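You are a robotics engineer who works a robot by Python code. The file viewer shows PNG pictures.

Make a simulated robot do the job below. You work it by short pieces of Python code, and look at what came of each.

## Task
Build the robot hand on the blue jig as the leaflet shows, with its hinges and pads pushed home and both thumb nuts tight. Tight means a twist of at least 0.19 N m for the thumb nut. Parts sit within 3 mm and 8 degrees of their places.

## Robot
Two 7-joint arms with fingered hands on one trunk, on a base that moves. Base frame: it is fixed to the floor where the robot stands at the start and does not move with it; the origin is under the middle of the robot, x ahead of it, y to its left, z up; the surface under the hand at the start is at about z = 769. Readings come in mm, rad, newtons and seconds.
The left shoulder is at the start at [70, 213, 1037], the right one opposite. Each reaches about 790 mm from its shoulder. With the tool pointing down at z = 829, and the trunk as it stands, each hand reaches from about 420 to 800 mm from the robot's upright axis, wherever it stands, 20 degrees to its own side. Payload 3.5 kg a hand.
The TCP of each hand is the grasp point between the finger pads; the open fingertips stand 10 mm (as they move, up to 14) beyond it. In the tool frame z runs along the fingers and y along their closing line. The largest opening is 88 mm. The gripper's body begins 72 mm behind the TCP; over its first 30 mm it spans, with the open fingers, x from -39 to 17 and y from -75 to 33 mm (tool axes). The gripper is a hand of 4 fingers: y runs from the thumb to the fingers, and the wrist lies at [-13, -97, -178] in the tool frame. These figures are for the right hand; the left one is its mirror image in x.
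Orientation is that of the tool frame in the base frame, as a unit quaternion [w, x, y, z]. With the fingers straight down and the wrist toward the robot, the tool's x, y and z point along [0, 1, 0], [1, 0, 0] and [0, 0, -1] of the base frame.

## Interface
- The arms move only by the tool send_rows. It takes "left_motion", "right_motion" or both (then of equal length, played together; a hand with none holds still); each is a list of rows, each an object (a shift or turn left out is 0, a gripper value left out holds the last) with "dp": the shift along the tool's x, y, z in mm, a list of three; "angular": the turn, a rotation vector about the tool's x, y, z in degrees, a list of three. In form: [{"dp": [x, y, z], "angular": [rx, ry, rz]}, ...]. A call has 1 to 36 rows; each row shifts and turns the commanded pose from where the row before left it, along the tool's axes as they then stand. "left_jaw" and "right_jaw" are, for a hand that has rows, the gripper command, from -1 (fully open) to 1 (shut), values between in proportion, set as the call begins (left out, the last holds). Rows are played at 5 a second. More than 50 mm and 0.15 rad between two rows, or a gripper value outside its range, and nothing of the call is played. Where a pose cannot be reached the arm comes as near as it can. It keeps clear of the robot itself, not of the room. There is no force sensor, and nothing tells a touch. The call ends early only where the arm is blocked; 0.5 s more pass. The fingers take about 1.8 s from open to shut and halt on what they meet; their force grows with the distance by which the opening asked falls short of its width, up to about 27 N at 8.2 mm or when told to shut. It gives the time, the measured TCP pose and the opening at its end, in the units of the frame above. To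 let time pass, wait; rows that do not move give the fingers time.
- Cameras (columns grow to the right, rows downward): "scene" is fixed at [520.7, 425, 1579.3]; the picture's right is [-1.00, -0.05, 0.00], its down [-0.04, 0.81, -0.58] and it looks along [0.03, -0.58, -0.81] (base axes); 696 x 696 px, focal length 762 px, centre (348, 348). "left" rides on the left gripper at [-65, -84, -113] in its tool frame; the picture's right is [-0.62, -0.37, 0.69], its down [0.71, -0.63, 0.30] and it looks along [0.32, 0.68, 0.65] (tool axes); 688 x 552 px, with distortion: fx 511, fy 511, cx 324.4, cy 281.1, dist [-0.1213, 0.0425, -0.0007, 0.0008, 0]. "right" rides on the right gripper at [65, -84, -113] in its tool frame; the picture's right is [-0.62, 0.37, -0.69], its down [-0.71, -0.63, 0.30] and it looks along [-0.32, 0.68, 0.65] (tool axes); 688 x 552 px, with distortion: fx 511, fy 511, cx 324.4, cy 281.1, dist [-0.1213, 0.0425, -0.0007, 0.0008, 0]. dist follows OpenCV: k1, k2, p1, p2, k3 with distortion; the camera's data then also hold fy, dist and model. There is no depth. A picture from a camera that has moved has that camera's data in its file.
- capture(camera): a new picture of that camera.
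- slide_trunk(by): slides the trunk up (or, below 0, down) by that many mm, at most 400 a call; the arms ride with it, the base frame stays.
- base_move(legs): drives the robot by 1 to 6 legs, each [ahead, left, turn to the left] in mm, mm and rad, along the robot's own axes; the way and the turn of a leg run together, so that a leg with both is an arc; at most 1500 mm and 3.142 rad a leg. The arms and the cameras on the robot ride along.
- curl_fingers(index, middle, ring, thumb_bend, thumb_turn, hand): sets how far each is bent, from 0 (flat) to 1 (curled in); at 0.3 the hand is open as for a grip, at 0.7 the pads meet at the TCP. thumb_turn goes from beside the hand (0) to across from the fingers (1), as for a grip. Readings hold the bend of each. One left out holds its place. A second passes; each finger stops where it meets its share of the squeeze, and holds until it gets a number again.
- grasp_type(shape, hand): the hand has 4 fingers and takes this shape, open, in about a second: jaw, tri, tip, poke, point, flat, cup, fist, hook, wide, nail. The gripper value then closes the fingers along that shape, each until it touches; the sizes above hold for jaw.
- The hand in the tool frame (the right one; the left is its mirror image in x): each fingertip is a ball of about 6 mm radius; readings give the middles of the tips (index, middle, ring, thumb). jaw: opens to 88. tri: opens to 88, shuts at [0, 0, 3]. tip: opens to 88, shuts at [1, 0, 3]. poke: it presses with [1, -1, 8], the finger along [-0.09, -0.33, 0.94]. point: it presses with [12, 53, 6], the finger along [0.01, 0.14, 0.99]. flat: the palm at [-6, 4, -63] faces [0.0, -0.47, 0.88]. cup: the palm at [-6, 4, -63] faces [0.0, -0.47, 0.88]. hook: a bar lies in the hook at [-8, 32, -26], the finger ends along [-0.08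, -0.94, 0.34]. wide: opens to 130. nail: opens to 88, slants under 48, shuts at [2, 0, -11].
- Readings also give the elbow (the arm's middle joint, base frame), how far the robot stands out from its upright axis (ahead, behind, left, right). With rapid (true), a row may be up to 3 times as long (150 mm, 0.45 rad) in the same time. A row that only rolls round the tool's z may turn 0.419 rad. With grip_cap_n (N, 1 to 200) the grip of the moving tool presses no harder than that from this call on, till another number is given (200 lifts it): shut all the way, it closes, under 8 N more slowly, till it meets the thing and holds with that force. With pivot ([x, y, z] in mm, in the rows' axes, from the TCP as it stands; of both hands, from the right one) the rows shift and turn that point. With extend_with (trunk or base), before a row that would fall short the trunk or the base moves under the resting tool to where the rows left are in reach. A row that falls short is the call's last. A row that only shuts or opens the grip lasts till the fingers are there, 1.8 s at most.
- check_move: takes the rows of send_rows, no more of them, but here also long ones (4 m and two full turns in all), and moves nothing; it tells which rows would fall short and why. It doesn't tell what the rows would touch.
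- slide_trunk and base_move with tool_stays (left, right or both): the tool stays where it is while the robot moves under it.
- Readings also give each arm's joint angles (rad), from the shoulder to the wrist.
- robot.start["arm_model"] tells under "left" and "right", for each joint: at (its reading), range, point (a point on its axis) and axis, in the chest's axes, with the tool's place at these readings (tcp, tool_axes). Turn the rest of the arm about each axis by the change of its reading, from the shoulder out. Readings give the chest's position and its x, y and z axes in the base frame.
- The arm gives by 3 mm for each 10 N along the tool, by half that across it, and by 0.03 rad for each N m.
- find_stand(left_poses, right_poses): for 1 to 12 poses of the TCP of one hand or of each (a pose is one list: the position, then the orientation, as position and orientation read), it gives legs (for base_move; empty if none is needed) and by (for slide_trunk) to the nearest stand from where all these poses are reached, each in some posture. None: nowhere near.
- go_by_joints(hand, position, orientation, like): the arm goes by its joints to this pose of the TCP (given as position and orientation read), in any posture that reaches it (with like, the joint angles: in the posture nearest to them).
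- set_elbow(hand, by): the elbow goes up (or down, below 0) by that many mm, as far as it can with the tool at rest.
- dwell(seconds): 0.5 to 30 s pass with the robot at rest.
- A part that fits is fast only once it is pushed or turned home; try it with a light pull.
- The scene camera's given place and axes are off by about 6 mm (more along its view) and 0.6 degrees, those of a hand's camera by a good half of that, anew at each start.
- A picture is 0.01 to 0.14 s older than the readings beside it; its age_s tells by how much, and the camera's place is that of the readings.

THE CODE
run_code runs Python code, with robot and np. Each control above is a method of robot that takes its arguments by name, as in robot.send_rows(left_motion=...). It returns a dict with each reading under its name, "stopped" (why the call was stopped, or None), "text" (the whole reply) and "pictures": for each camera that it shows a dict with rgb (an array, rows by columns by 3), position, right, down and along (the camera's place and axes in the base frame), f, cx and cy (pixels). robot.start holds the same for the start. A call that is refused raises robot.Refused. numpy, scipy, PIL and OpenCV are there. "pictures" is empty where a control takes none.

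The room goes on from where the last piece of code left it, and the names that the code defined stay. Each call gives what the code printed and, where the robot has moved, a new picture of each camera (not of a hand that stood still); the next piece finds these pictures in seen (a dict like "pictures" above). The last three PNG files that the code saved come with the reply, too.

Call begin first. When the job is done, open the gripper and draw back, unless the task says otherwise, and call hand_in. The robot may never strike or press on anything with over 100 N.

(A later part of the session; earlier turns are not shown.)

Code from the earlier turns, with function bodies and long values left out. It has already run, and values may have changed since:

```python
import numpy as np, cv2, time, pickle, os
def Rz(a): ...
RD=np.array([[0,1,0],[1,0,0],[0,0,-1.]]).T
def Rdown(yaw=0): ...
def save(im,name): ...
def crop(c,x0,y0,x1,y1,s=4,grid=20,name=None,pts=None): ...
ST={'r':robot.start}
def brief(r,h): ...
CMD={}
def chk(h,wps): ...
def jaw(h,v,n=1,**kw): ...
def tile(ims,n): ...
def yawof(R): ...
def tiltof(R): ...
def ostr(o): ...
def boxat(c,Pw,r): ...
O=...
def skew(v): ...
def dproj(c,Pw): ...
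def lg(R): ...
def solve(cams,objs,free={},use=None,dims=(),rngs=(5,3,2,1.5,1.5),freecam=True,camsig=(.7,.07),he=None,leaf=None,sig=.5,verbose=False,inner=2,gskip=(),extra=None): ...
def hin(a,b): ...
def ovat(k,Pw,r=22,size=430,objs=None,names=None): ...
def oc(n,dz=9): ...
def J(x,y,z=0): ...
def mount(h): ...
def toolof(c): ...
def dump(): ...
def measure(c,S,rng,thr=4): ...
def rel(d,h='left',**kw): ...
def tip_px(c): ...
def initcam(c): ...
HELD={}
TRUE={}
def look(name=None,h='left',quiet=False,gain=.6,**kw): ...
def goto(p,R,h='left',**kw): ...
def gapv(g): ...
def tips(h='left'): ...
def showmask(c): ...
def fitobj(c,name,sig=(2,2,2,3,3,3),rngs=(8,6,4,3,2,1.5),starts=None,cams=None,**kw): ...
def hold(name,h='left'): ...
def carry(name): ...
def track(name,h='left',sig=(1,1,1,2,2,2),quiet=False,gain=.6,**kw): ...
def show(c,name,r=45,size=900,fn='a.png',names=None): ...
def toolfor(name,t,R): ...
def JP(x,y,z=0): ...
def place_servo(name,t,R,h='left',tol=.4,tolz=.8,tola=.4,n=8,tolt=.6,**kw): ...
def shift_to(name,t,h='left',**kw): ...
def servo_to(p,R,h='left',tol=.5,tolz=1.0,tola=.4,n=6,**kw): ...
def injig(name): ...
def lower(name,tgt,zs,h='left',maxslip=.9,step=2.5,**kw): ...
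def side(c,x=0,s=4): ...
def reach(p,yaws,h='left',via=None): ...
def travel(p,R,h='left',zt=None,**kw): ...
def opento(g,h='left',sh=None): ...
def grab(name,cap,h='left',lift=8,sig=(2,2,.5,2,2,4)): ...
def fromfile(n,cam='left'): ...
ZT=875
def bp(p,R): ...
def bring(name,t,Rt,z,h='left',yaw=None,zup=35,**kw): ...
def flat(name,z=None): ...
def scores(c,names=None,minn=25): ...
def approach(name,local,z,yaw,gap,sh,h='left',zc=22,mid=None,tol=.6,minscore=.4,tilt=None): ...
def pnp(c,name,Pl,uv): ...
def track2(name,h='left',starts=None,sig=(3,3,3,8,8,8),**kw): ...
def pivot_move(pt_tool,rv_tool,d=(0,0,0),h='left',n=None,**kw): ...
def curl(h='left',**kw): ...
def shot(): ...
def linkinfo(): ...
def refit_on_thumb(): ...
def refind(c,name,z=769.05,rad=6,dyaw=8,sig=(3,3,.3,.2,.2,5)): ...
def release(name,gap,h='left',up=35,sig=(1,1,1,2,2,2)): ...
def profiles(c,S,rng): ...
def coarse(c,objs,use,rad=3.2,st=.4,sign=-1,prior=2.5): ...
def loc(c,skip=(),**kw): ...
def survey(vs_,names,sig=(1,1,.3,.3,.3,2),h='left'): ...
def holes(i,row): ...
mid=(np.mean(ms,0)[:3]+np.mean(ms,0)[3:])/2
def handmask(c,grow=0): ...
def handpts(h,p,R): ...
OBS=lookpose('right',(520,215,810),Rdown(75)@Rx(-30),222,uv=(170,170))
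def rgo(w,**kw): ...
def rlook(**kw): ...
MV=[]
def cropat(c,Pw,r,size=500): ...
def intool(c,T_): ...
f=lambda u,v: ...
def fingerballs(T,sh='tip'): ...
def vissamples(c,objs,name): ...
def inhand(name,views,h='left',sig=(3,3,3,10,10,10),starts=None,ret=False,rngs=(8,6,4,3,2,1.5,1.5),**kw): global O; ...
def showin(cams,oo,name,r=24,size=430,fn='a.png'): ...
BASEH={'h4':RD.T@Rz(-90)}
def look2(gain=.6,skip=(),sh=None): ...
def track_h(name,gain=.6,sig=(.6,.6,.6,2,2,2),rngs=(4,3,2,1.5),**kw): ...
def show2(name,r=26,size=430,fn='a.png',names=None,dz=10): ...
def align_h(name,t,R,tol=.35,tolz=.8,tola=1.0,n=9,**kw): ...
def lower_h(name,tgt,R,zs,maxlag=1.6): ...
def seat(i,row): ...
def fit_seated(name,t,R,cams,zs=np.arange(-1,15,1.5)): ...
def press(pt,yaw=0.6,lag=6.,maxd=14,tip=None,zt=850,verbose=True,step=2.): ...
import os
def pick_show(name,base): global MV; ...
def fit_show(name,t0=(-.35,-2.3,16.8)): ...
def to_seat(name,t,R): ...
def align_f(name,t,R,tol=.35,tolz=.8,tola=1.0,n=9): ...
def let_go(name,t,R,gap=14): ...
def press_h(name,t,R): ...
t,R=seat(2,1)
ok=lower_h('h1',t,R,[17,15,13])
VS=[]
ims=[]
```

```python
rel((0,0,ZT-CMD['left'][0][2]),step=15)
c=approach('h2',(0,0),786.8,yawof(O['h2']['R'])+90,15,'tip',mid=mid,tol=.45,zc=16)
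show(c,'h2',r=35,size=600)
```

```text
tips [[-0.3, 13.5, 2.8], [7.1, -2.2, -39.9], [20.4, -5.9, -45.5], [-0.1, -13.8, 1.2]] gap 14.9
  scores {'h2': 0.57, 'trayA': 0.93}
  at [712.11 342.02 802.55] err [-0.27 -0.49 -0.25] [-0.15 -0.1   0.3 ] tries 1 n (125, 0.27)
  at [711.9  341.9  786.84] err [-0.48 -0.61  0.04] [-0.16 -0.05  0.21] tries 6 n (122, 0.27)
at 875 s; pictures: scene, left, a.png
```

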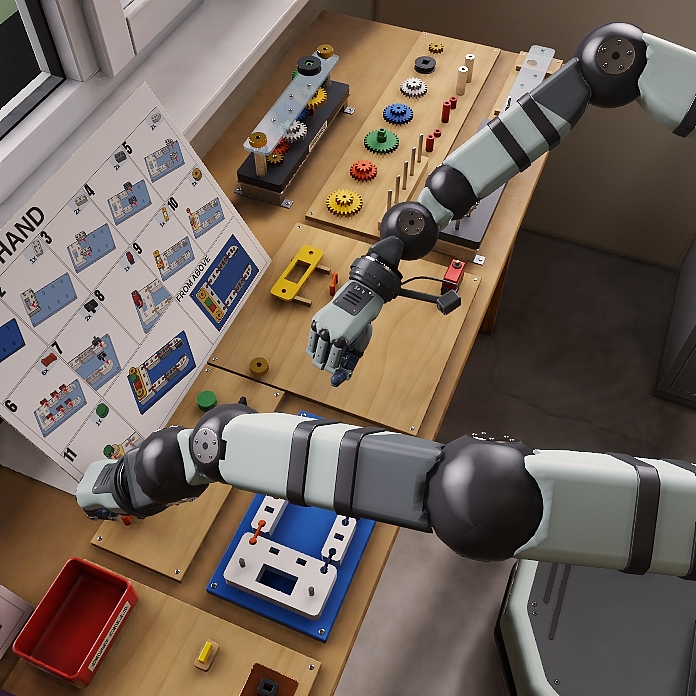

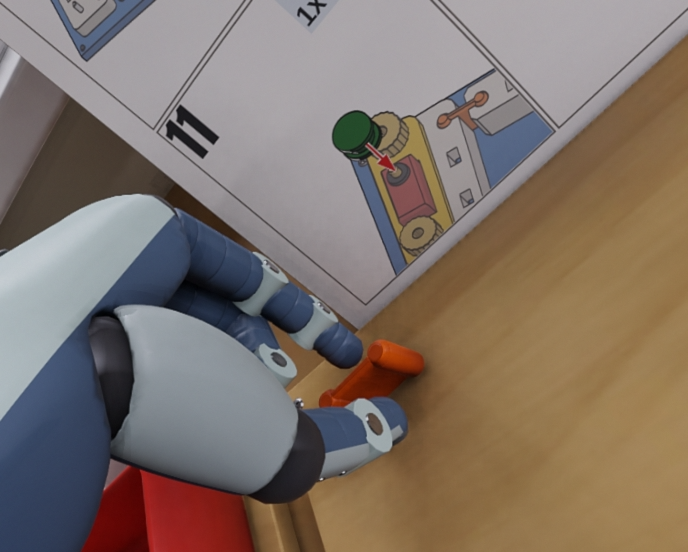

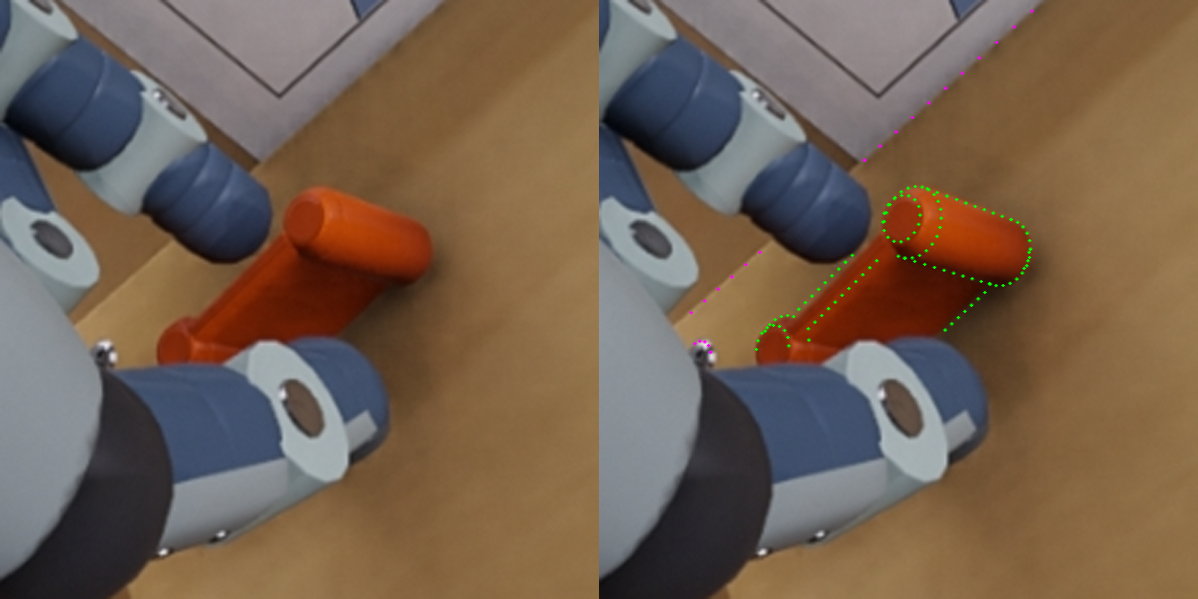

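```python
pick_show('h2',-90); fit_show('h2'); os.replace('a.png','b.png')
t,R=seat(0,-1); print(t,yawof(R),np.linalg.norm(np.subtract(*holes(0,-1))))
if ST['r']['left_finger_gap']<4 and abs(HELD['h2'][1][2]-17)<1.5:
    to_seat('h2',t,R)
```

```text
gap 0.0 [[-2.3, 2.6, 3.6], [7.2, -3.5, -41.7], [21.4, -6.0, -47.4], [0.2, -7.9, 2.5]]
gap 0.9
  in hand [-1.17 -1.65 16.61] rot [ 6.71 -0.9   4.54] (169, 425) sd [0.08 0.11 0.06 0.5  0.29 0.5 ]
[481.24 311.09 772.08] -90.19885698503445 22.103576758902665
tool yaw 4.308106354466328
(67, 173) [-1.3  -1.29 16.77] [ 5.96 -1.28  5.32]
   h2 err [-0.29  0.16  0.6 ] [-0.46 -0.75  0.13] tries 5 in hand [-1.27 -1.3  16.6 ] (56, 178)
at 893 s; pictures: scene, left, b.png, a.png
```

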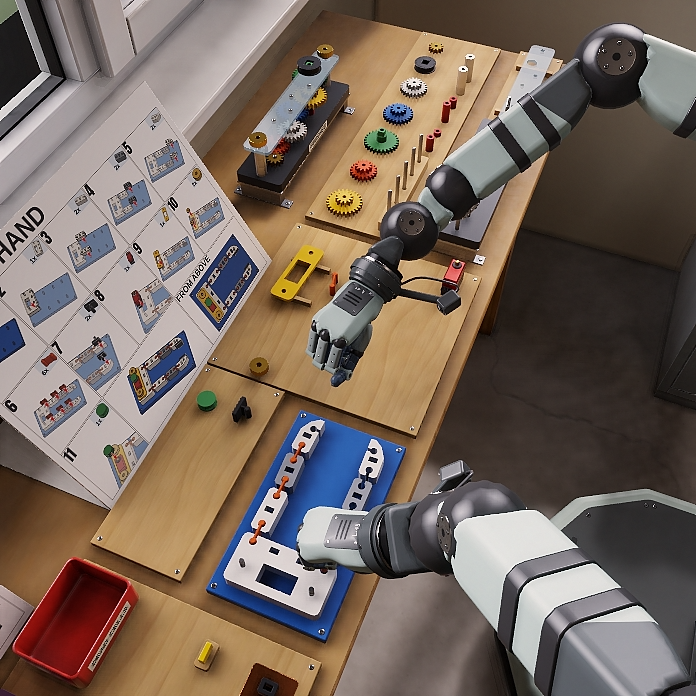

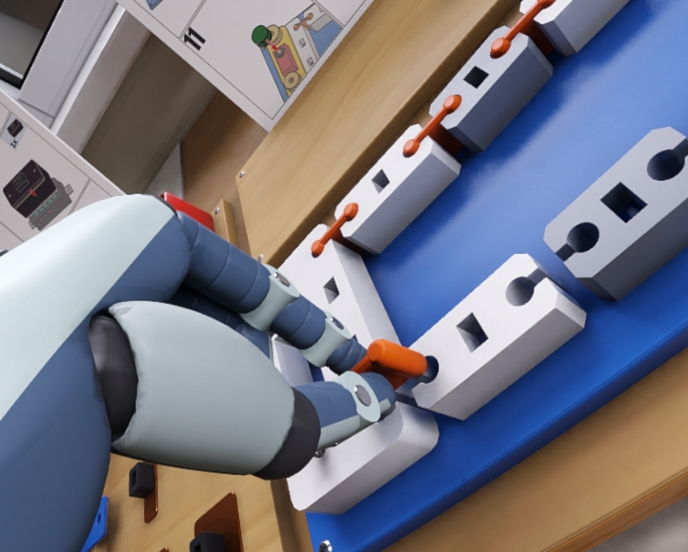

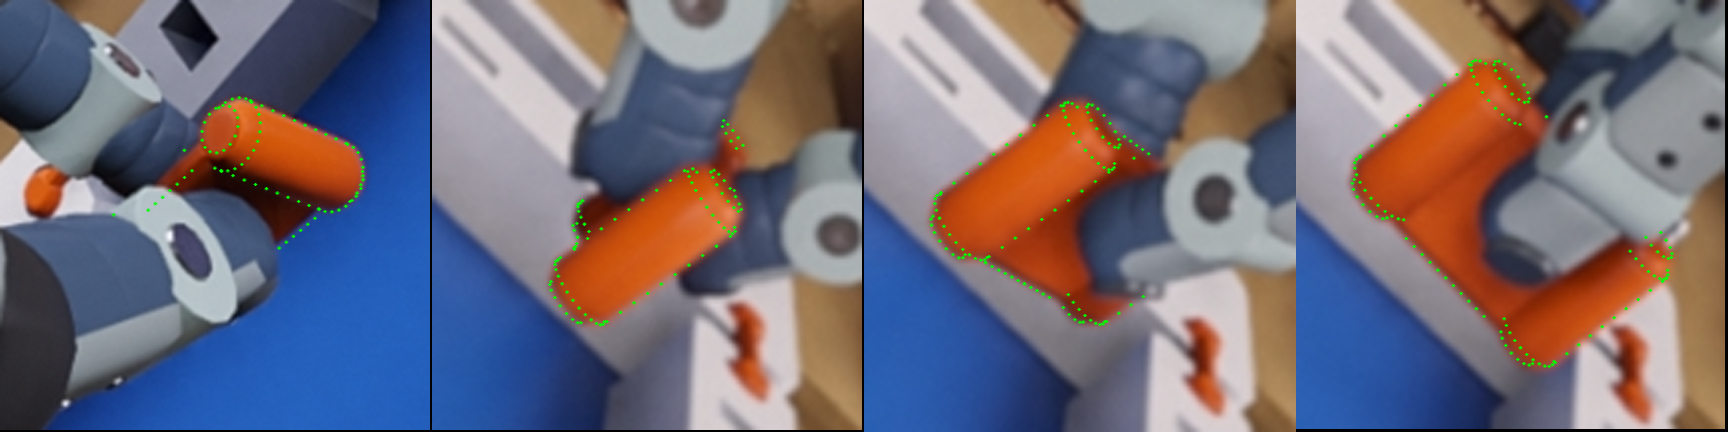

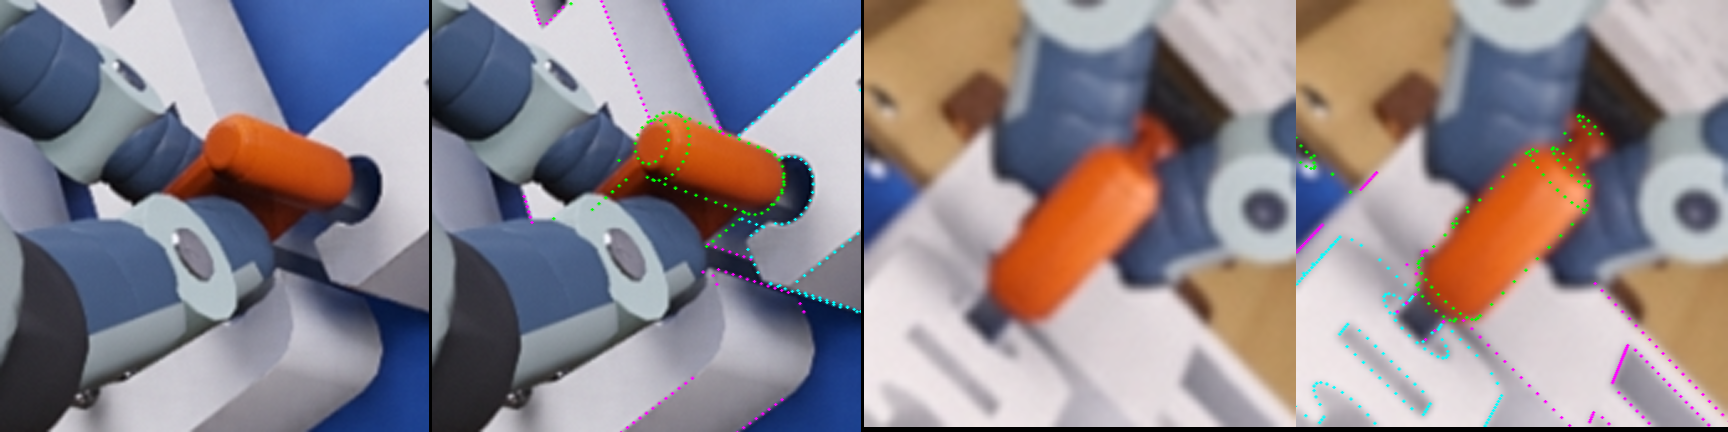

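```python
ok=lower_h('h2',t,R,[17,15,13]); show2('h2',r=22); os.replace('a.png','b.png')
if ok and O['h2']['t'][2]-t[2]<14.5:
    z=let_go('h2',t,R)
    if z<1: press_h('h2',t,R); dump()
```

```text
z 17 part-seat [-0.49 -0.18 17.06] ang [-0.36 -1.82  1.18] slip [-0.01  0.03 -0.04] arm [-0.48 -0.2   0.09] (65, 179)
   z 15 part-seat [-0.23  0.18 15.61] ang [-0.26 -2.81  1.03] slip [0.17 0.05 0.03] arm [-0.39  0.14  0.59] (64, 160)
   z 13 part-seat [ 0.17 -0.25 13.3 ] ang [-0.51 -2.5   1.23] slip [ 0.14  0.04 -0.04] arm [ 0.03 -0.28  0.33] (44, 127)
   h2 above seat [ 0.08  0.05 -0.62] [-0.16  0.2   0.49] (52, 148)
   h2 above seat [-0.05 -0.02 -0.72] [-0.06 -0.59  0.53] (67, 189)
  at [480.43 313.53 804.79] err [0.02 0.15 0.02] [-0.18 -0.14 -0.17] tries 4 n (1697, 0.3)
   depth 0 arm gives [ 0.45  0.14 -0.7 ] tip-pt [-0.06  0.23  6.01]
   depth 2.0 arm gives [-0.1   0.06  0.87] tip-pt [-0.6   0.14  5.58]
   depth 4.0 arm gives [ 1.24 -0.32  2.17] tip-pt [-0.86 -0.34  5.38]
   depth 6.0 arm gives [ 1.03 -0.61  4.01] tip-pt [0.63 0.08 5.72]
   depth 8.0 arm gives [ 2.21 -0.73  5.09] tip-pt [-0.19 -0.06  4.09]
   depth 10.0 arm gives [ 2.21 -0.96  7.04] tip-pt [-0.18 -0.29  4.03]
   h2 above seat [-0.08 -0.16 -0.69] [-0.03 -0.73  0.54] (80, 195)
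at 911 s; pictures: scene, left, b.png, a.png
```

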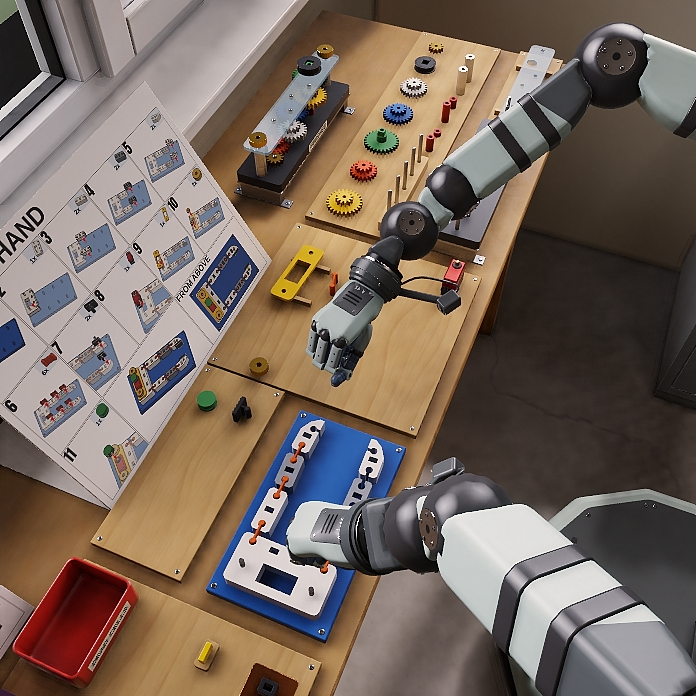

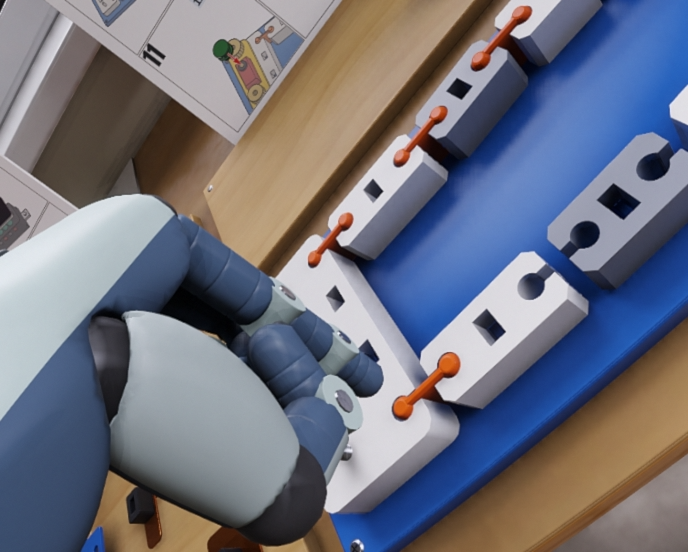

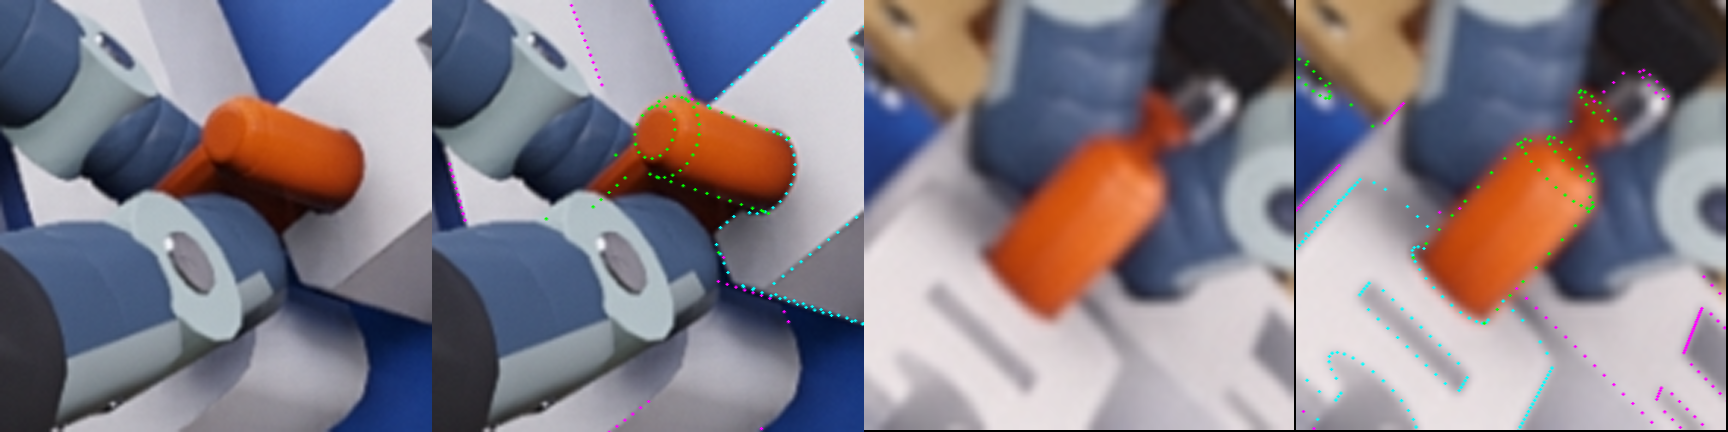

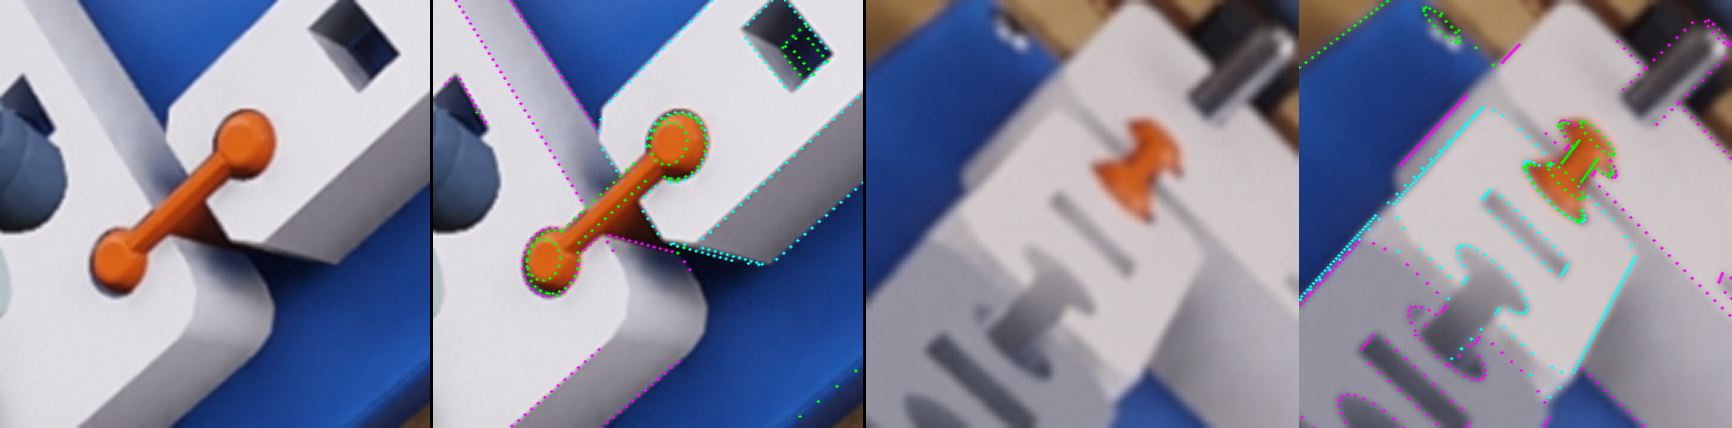

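```python
rel((0,0,ZT-CMD['left'][0][2]),step=15)
PARK=(np.array([430,-260,1000.]),Rdown(30))
def rpark(): rgo([(OBS[0]+[-10,-30,60],OBS[1]),PARK],step=22,ang=6)
def robs():
    rgo([(OBS[0]+[-10,-30,60],OBS[1])],step=22,ang=6); rgo([OBS],step=12,ang=5); TRUE.pop('right',None)
print(chk('right',[(OBS[0]+[-10,-30,60],OBS[1]),PARK]))
rpark(); brief(ST['r'],'right')
print(reach([638,-58,787],[14.5]),reach([596.6,-25.5,787],[-81.2]))
```

```text
every row is in reach
right fingertips at the last pose, as now bent (base frame): [[311.0, -388.0, 1048.0], [311.0, -402.0, 1047.0], [311.0, -415.0, 1052.0], [328.0, -373.0, 1015.0]]
right t 917.7 p [ 316.1 -393.2  997.8] z [-0.    0.01 -1.  ] y [0.98 0.17 0.  ] gap 80.3 stop None
[638. -58. 787.] 14.5 row 9 (row 9: joint 2 at its end (1 is at the shoulder); short by 10.0 mm and 0.0 rad; another posture of the arm reaches the last pose; with extend_with the robot looks for a place from which the rows are in reach)
[596.6 -25.5 787. ] -81.2 ok
None None
at 918 s; pictures: scene, right, left
```

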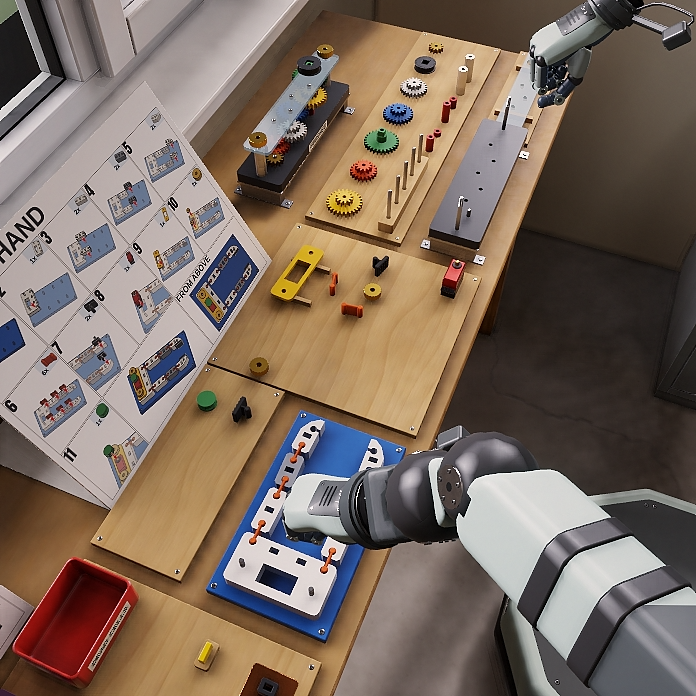

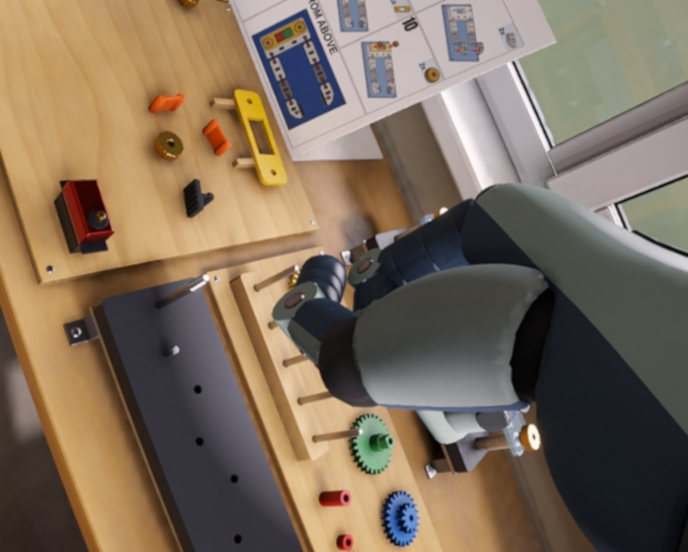

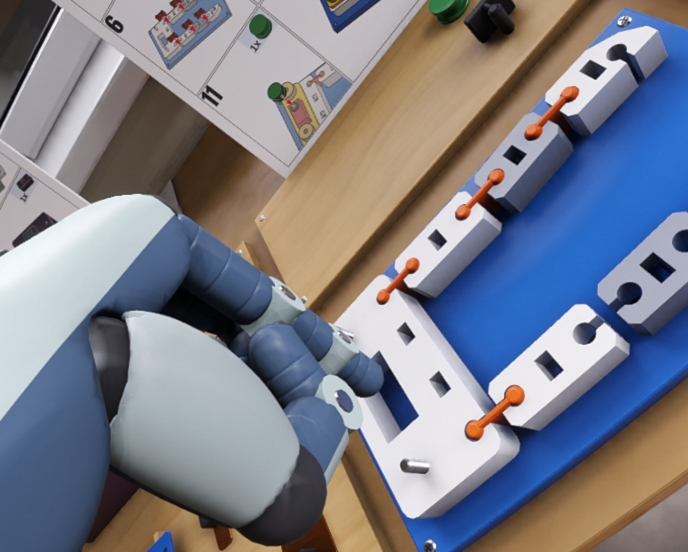

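```python
O['h5']['R']=Rz(yawof(O['h5']['R'])-180)
c=approach('h6',(0,0),786.8,yawof(O['h6']['R'])+90,15,'tip',mid=mid,tol=.45,zc=16)
show(c,'h6',r=35,size=600)
```

```text
tips [[-0.9, 12.8, 3.8], [8.3, -3.0, -38.1], [20.3, -5.6, -46.3], [-0.6, -13.4, 3.1]] gap 15.6
  scores {'h5': 0.49, 'h6': 0.57, 'p2': 0.74, 'n2': 0.75, 'strap': 0.29, 'servo': 0.68, 'trayB': 0.93}
  at [597.35 -26.2  802.97] err [ 0.17 -0.49  0.17] [ 0.28 -0.08  0.09] tries 4 n (516, 0.25)
  at [597.55 -25.92 787.52] err [ 0.37 -0.21  0.72] [ 0.33 -0.04  0.1 ] tries 4 n (501, 0.26)
at 932 s; pictures: scene, left, a.png
```

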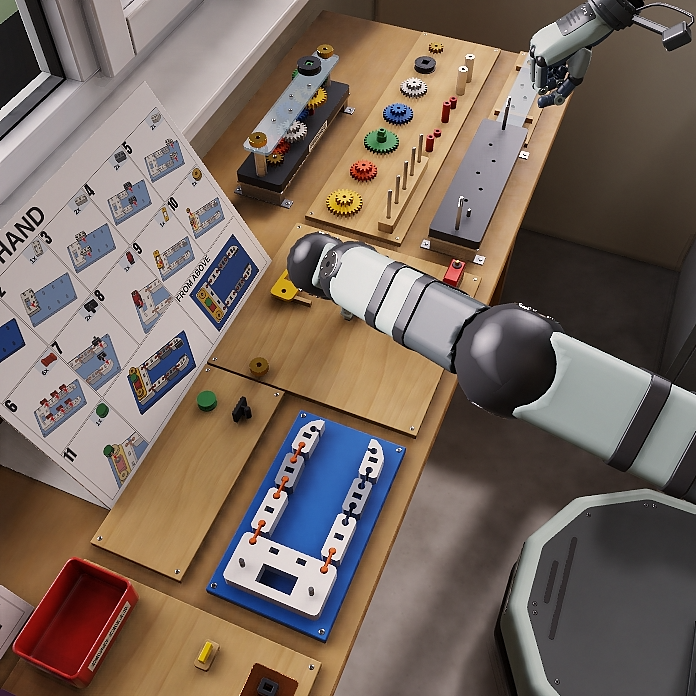

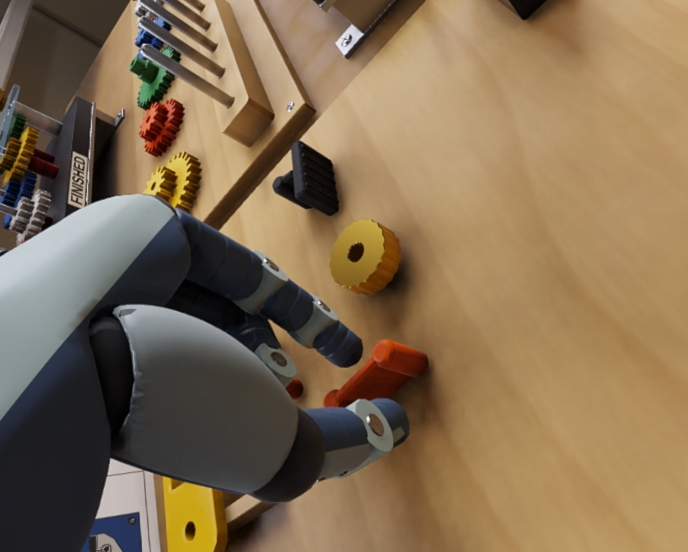

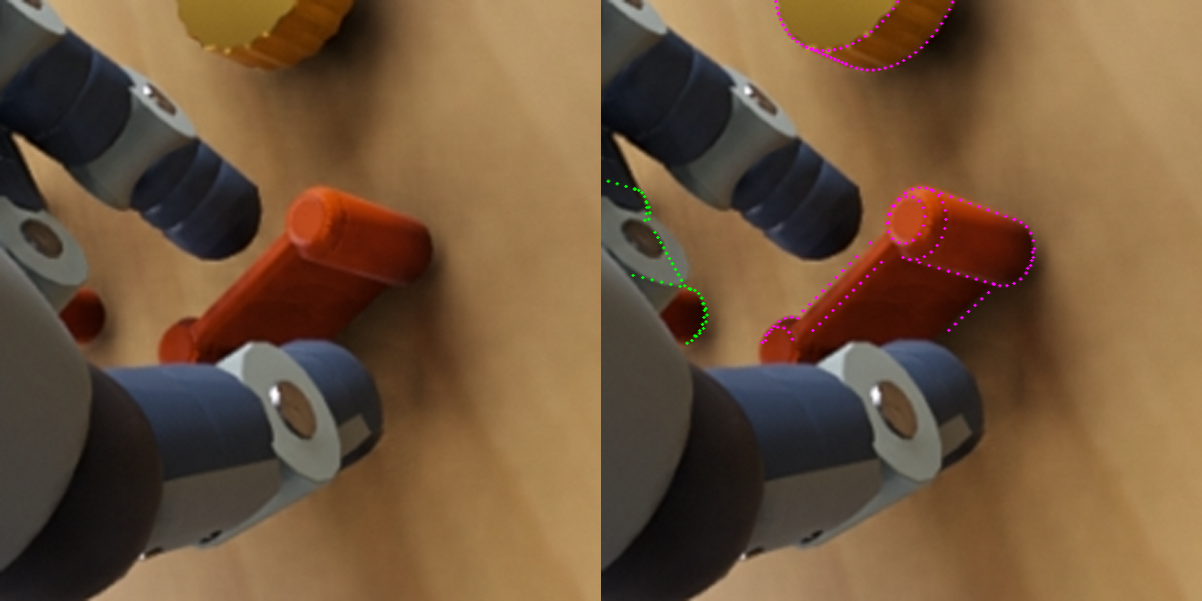

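```python
def pick_show(name,base,cap=8,yaws=(0,-45,-85),pos=(520,225,825)):
    global MV
    jaw('left',1,grip_cap_n=cap); print('gap',ST['r']['left_finger_gap'],tips().tolist())
    hold(name); rel((0,0,6),step=3); c=look(quiet=True,gain=0)
    BASEH[name]=RD.T@Rz(base)
    MV=[]
    if np.linalg.norm(CMD['right'][0]-OBS[0])>5:
        rel((0,0,ZT-CMD['left'][0][2]),step=12)
        if 'RQ' in globals() and RQ:
            for p_,y_ in RQ: reach(p_,y_)
        travel([520,290,ZT],Rdown(yaws[0]),yaw=yaws[0]); robs()
    for y in yaws:
        travel(list(pos),Rdown(y),yaw=y,zt=ZT if not MV else pos[2]+1); cl=look(quiet=True); carry(name); cr=rlook(); MV.append((cl,cr,TRUE['left']))
    print('gap',ST['r']['left_finger_gap'])
RQ=[([638,-58,787],[14.5,5]),([600,-119,787],[-104,-14]),([487,-126,797],[-90,0]),([693,-57,781],[-3,-93]),([583.6,-67,780],[-60]),([651,174,787],[-90,0])]
pick_show('h6',-90); RQ=None; fit_show('h6')
```

```text
gap 0.1 [[-2.4, 5.4, 4.0], [7.8, -3.0, -42.0], [20.6, -5.4, -48.4], [-0.6, -5.2, 1.8]]
[638. -58. 787.] 14.5 ok
[638. -58. 787.] 5 ok
[ 600. -119.  787.] -104 row 3, 5 (row 3: the arm is stretched; short by 31.0 mm and 0.122 rad; no clear posture reaches the last pose from here; it does with the base 100.0 mm ahead and 0.0 to the left; it does with the tool turned by [-0.297, -0.436, 0.0] rad about the base axes; with extend_with the robot looks for a place
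[ 600. -119.  787.] -14 ok
[ 487. -126.  797.] -90 ok
[ 487. -126.  797.] 0 ok
[693. -57. 781.] -3 row 10, 11 (row 10: joint 2 at its end (1 is at the shoulder); short by 11.0 mm and 0.122 rad; no clear posture reaches the last pose from here; it does with the base 100.0 mm ahead and 0.0 to the left; it does with the tool turned by [-0.209, -0.489, 0.0] rad about the base axes; with extend_with the
[693. -57. 781.] -93 row 2, 3, 5 (row 2: the arm is stretched; short by 32.0 mm and 0.052 rad; no clear posture reaches the last pose from here; it does with the base 200.0 mm ahead and 0.0 to the left; with extend_with the robot looks for a place from which the rows are in reach)
[583.6 -67.  780. ] -60 ok
[651. 174. 787.] -90 row 5, 7 (row 5: the arm is stretched; short by 20.0 mm and 0.017 rad; no clear posture reaches the last pose from here; it does with the base 100.0 mm ahead and 0.0 to the left; it does with the tool turned by [0.227, -0.471, 0.0] rad about the base axes; with extend_with the robot looks for a place 
[651. 174. 787.] 0 ok
gap 0.1
  in hand [-0.49 -1.74 17.42] rot [ 9.43 -0.95  4.78] (164, 420) sd [0.08 0.1  0.06 0.5  0.3  0.47]
at 953 s; pictures: scene, right, left, a.png
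```

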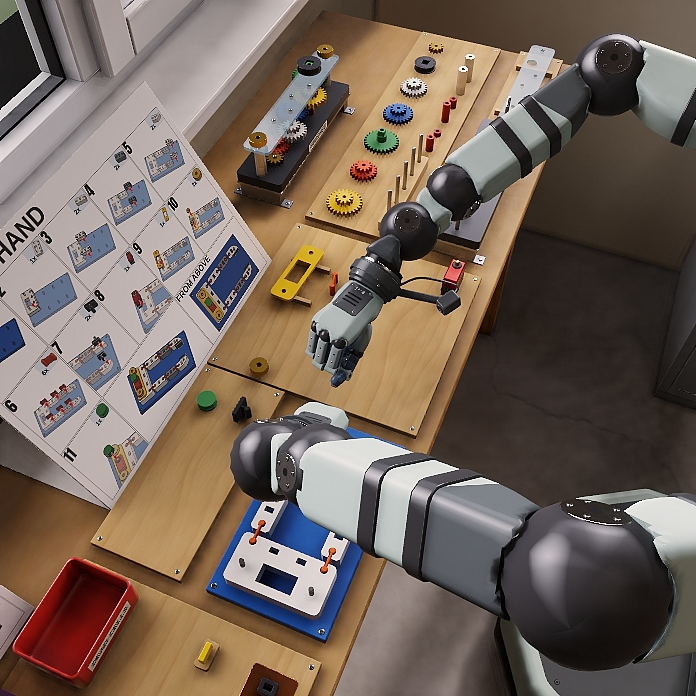

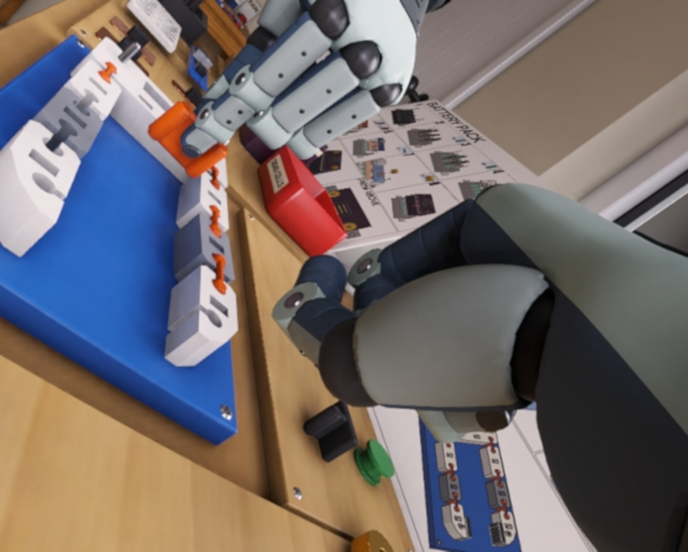

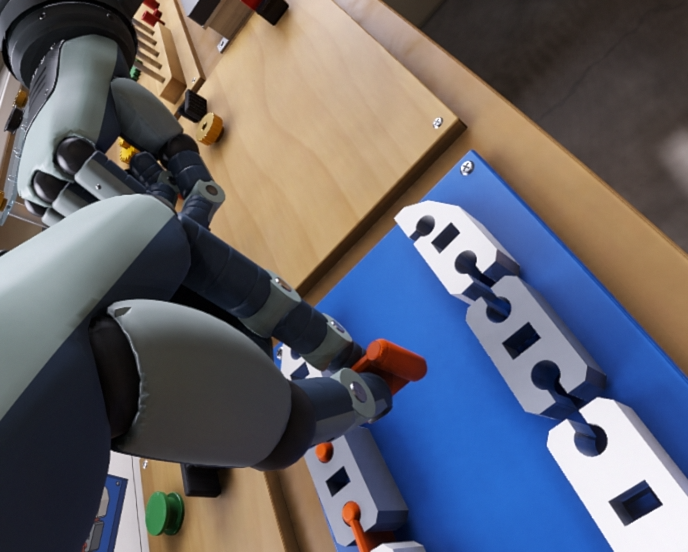

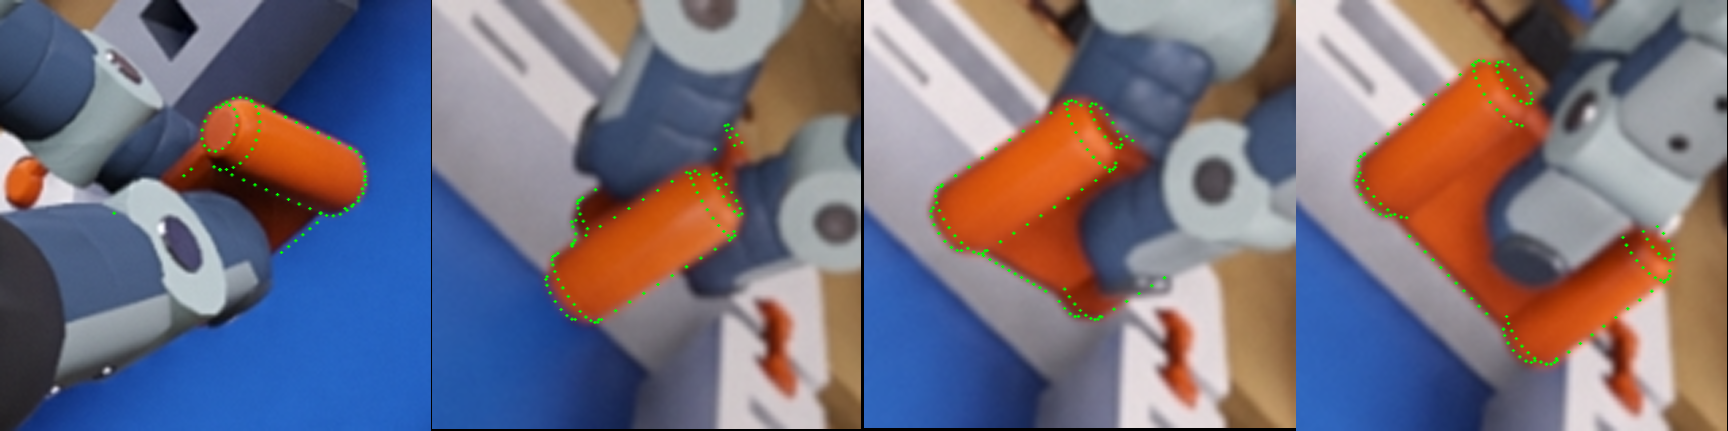

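```python
t,R=seat(1,-1); print(t,yawof(R),np.linalg.norm(np.subtract(*holes(1,-1))))
to_seat('h6',t,R); os.replace('a.png','b.png')
e=O['h6']['t']-t
if np.hypot(*e[:2])<.6:
    ok=lower_h('h6',t,R,[17,15,13]); show2('h6',r=22)
```

```text
[481.75 253.17 772.08] -89.46760330764798 21.658674331955652
tool yaw 5.278101167319879
(67, 171) [-1.02 -1.74 16.99] [ 9.53 -1.41  5.77]
   h6 err [ 0.02 -0.32  0.31] [ 0.19  0.41 -0.19] tries 2 in hand [-1.06 -1.8  16.8 ] (71, 186)
   z 17 part-seat [-0.44 -0.06 16.16] ang [0.03 1.08 0.22] slip [-0.23  0.05 -0.26] arm [-0.22 -0.12 -0.58] (67, 175)
   z 15 part-seat [-0.43  0.56 14.84] ang [-0.03  0.34  0.55] slip [-0.04 -0.11  0.15] arm [-0.41  0.68 -0.32] (51, 148)
   z 13 part-seat [-0.36  0.59 13.21] ang [0.24 0.45 0.74] slip [ 0.   -0.08  0.17] arm [-0.37  0.67  0.05] (45, 137)
at 960 s; pictures: scene, left, b.png, a.png
```

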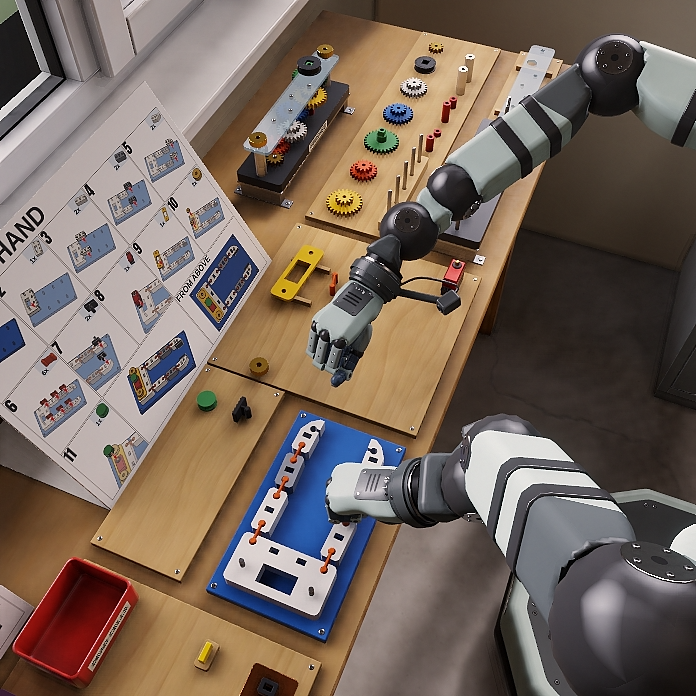

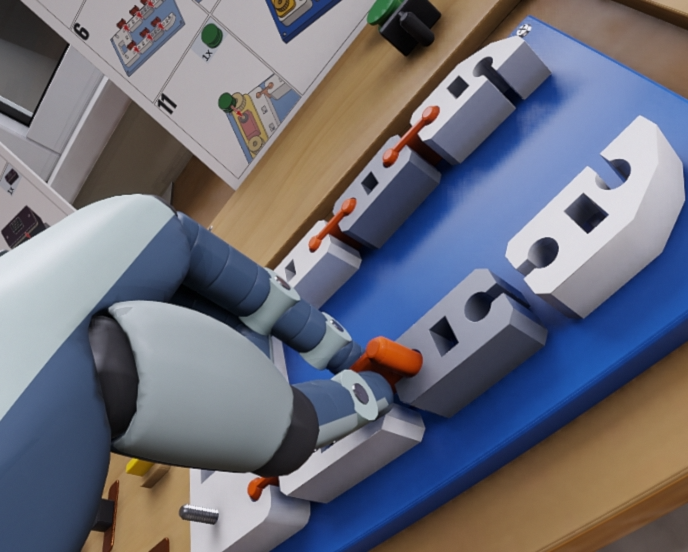

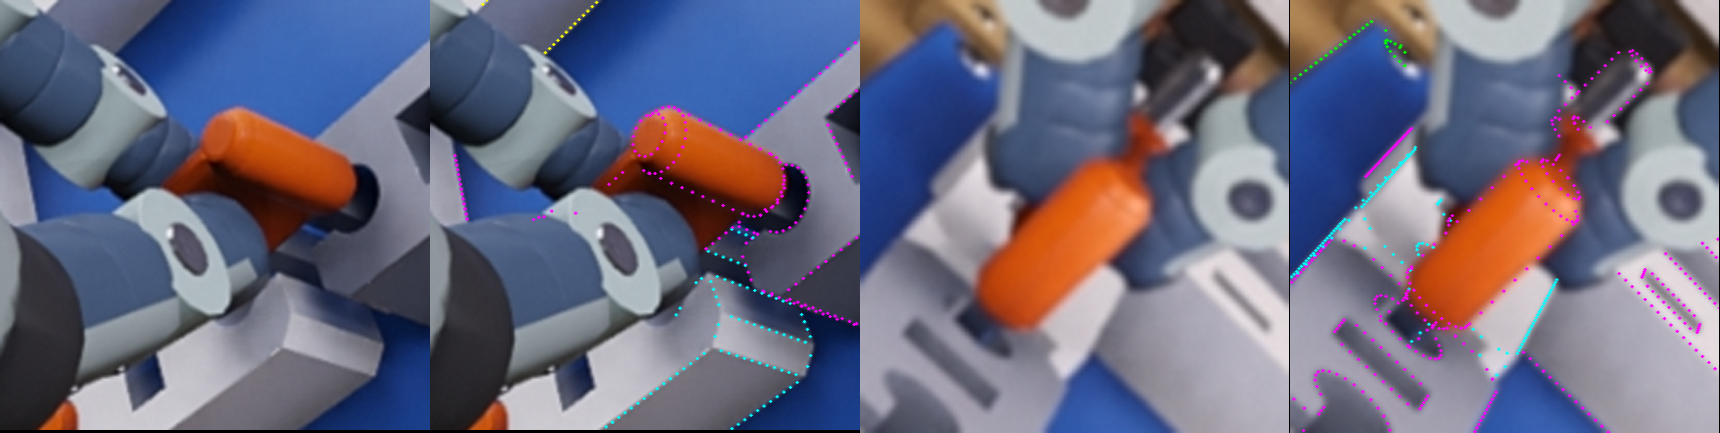

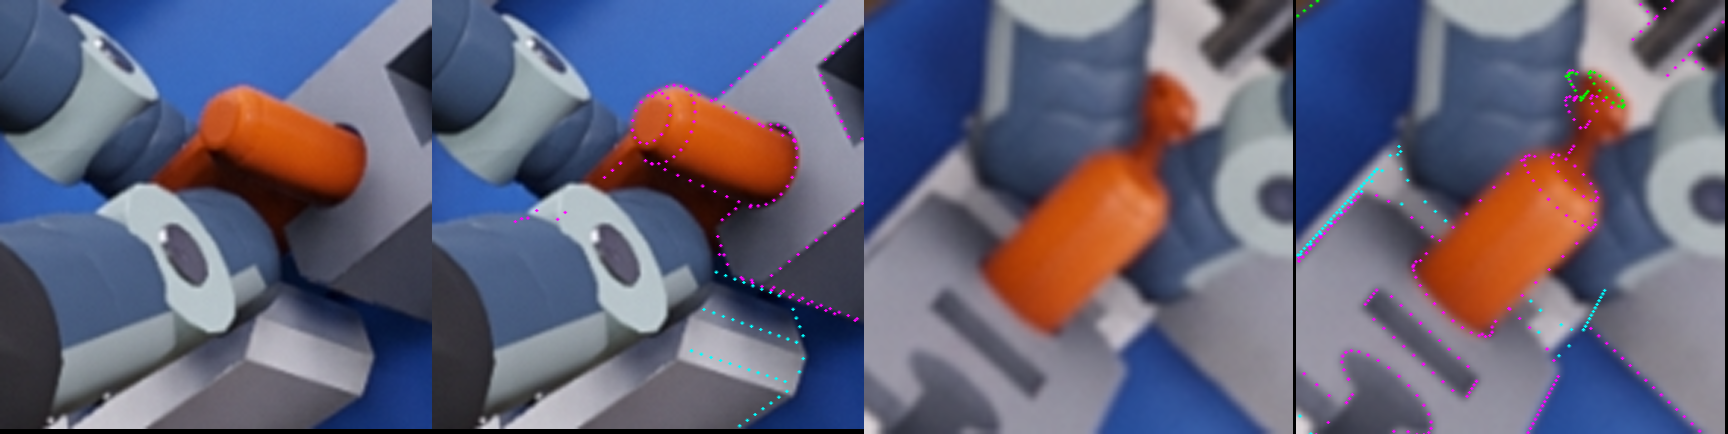

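```python
z=let_go('h6',t,R)
if z<1: press_h('h6',t,R); dump()
```

```text
h6 above seat [-0.16 -0.11 -0.64] [ 0.25 -0.79  0.17] (62, 145)
   h6 above seat [-0.1  -0.31 -0.54] [ 0.2  -1.07  0.2 ] (78, 192)
  at [480.6  255.41 804.41] err [-0.32 -0.05 -0.36] [ 0.03 -0.28  0.19] tries 2 n (1715, 0.42)
   depth 0 arm gives [ 0.25 -0.95 -0.77] tip-pt [-0.43 -0.76  5.03]
   depth 2.0 arm gives [ 0.74 -1.46  0.58] tip-pt [-0.14 -1.07  5.27]
   depth 4.0 arm gives [ 1.12 -1.11  2.35] tip-pt [-1.07 -0.13  5.54]
   depth 6.0 arm gives [ 1.27 -1.23  3.85] tip-pt [-0.92 -0.26  5.03]
   depth 8.0 arm gives [ 1.89 -1.29  4.9 ] tip-pt [-1.19 -0.63  3.97]
   depth 10.0 arm gives [ 1.85 -1.42  7.3 ] tip-pt [ 0.39 -1.24  3.49]
   h6 above seat [-0.12 -0.05 -0.67] [ 0.17 -0.84 -0.38] (84, 193)
at 975 s; pictures: scene, left, a.png
```

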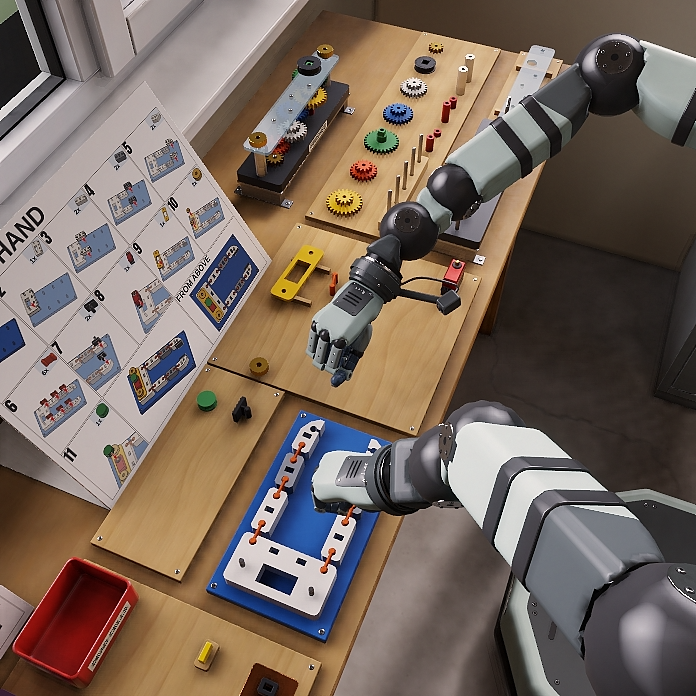

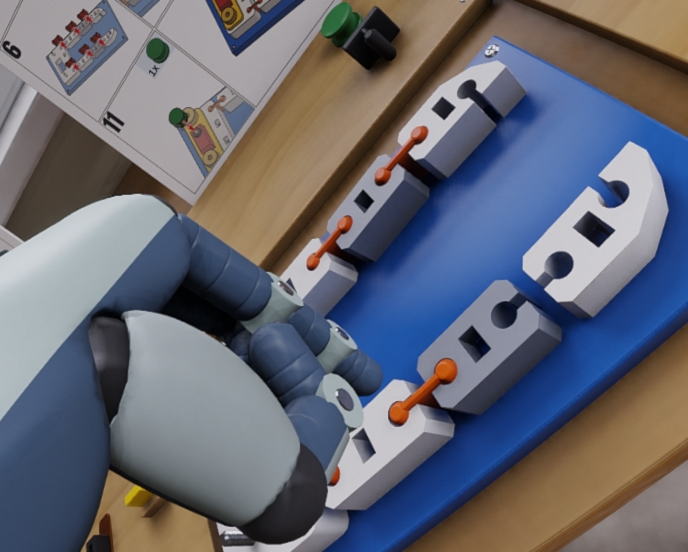

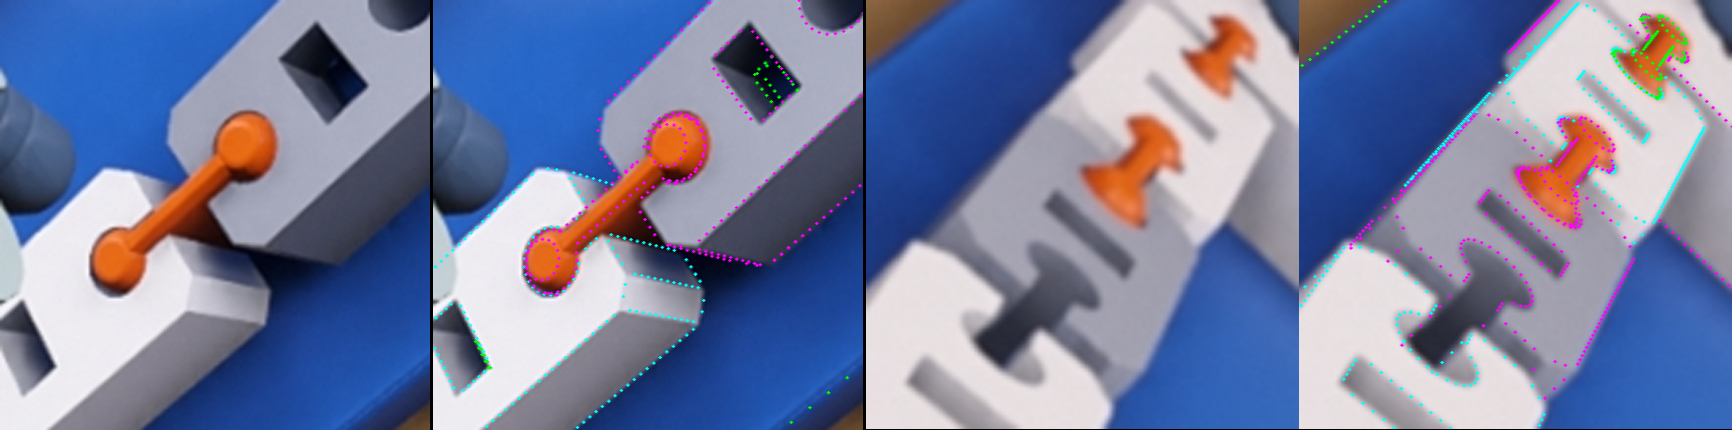

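```python
cams=look2()
for n in ['g2','tipN']:
    fitobj(None,n,(.6,.6,.01,.01,.01,1.5),rngs=(3,2,1.5),cams=list(cams)); flat(n); print(n,injig(n))
rel((0,0,ZT-CMD['left'][0][2]),step=15); rpark()
opento(15,'left','tip')
travel([597,-25,ZT],Rdown(-81),yaw=-81); look(quiet=True)
c=approach('h5',(0,0),786.8,yawof(O['h5']['R'])+90,15,'tip',mid=mid,tol=.45,zc=16)
show(c,'h5',r=35,size=600)
```

```text
g2 (array([ 94.31, -42.35,   0.15]), array([  -0.  ,    0.  , -179.01]))
tipN (array([143.12, -42.26,   0.15]), array([0.  , 0.  , 2.39]))
  tips [[0.3, 14.1, 3.6], [6.7, -3.7, -39.0], [20.5, -5.5, -46.7], [0.0, -14.1, 2.2]] gap 15.7
  scores {'h5': 0.58, 'p1': 0.63, 'p2': 0.62, 'n2': 0.51, 'strap': 0.95, 'trayB': 0.89}
  at [638.49 -58.35 802.72] err [-0.08 -0.32 -0.08] [-0.18  0.02  0.13] tries 2 n (667, 0.17)
  at [638.96 -58.05 786.65] err [ 0.39 -0.03 -0.15] [-0.14 -0.01  0.12] tries 2 n (611, 0.19)
at 998 s; pictures: scene, right, left, a.png
```

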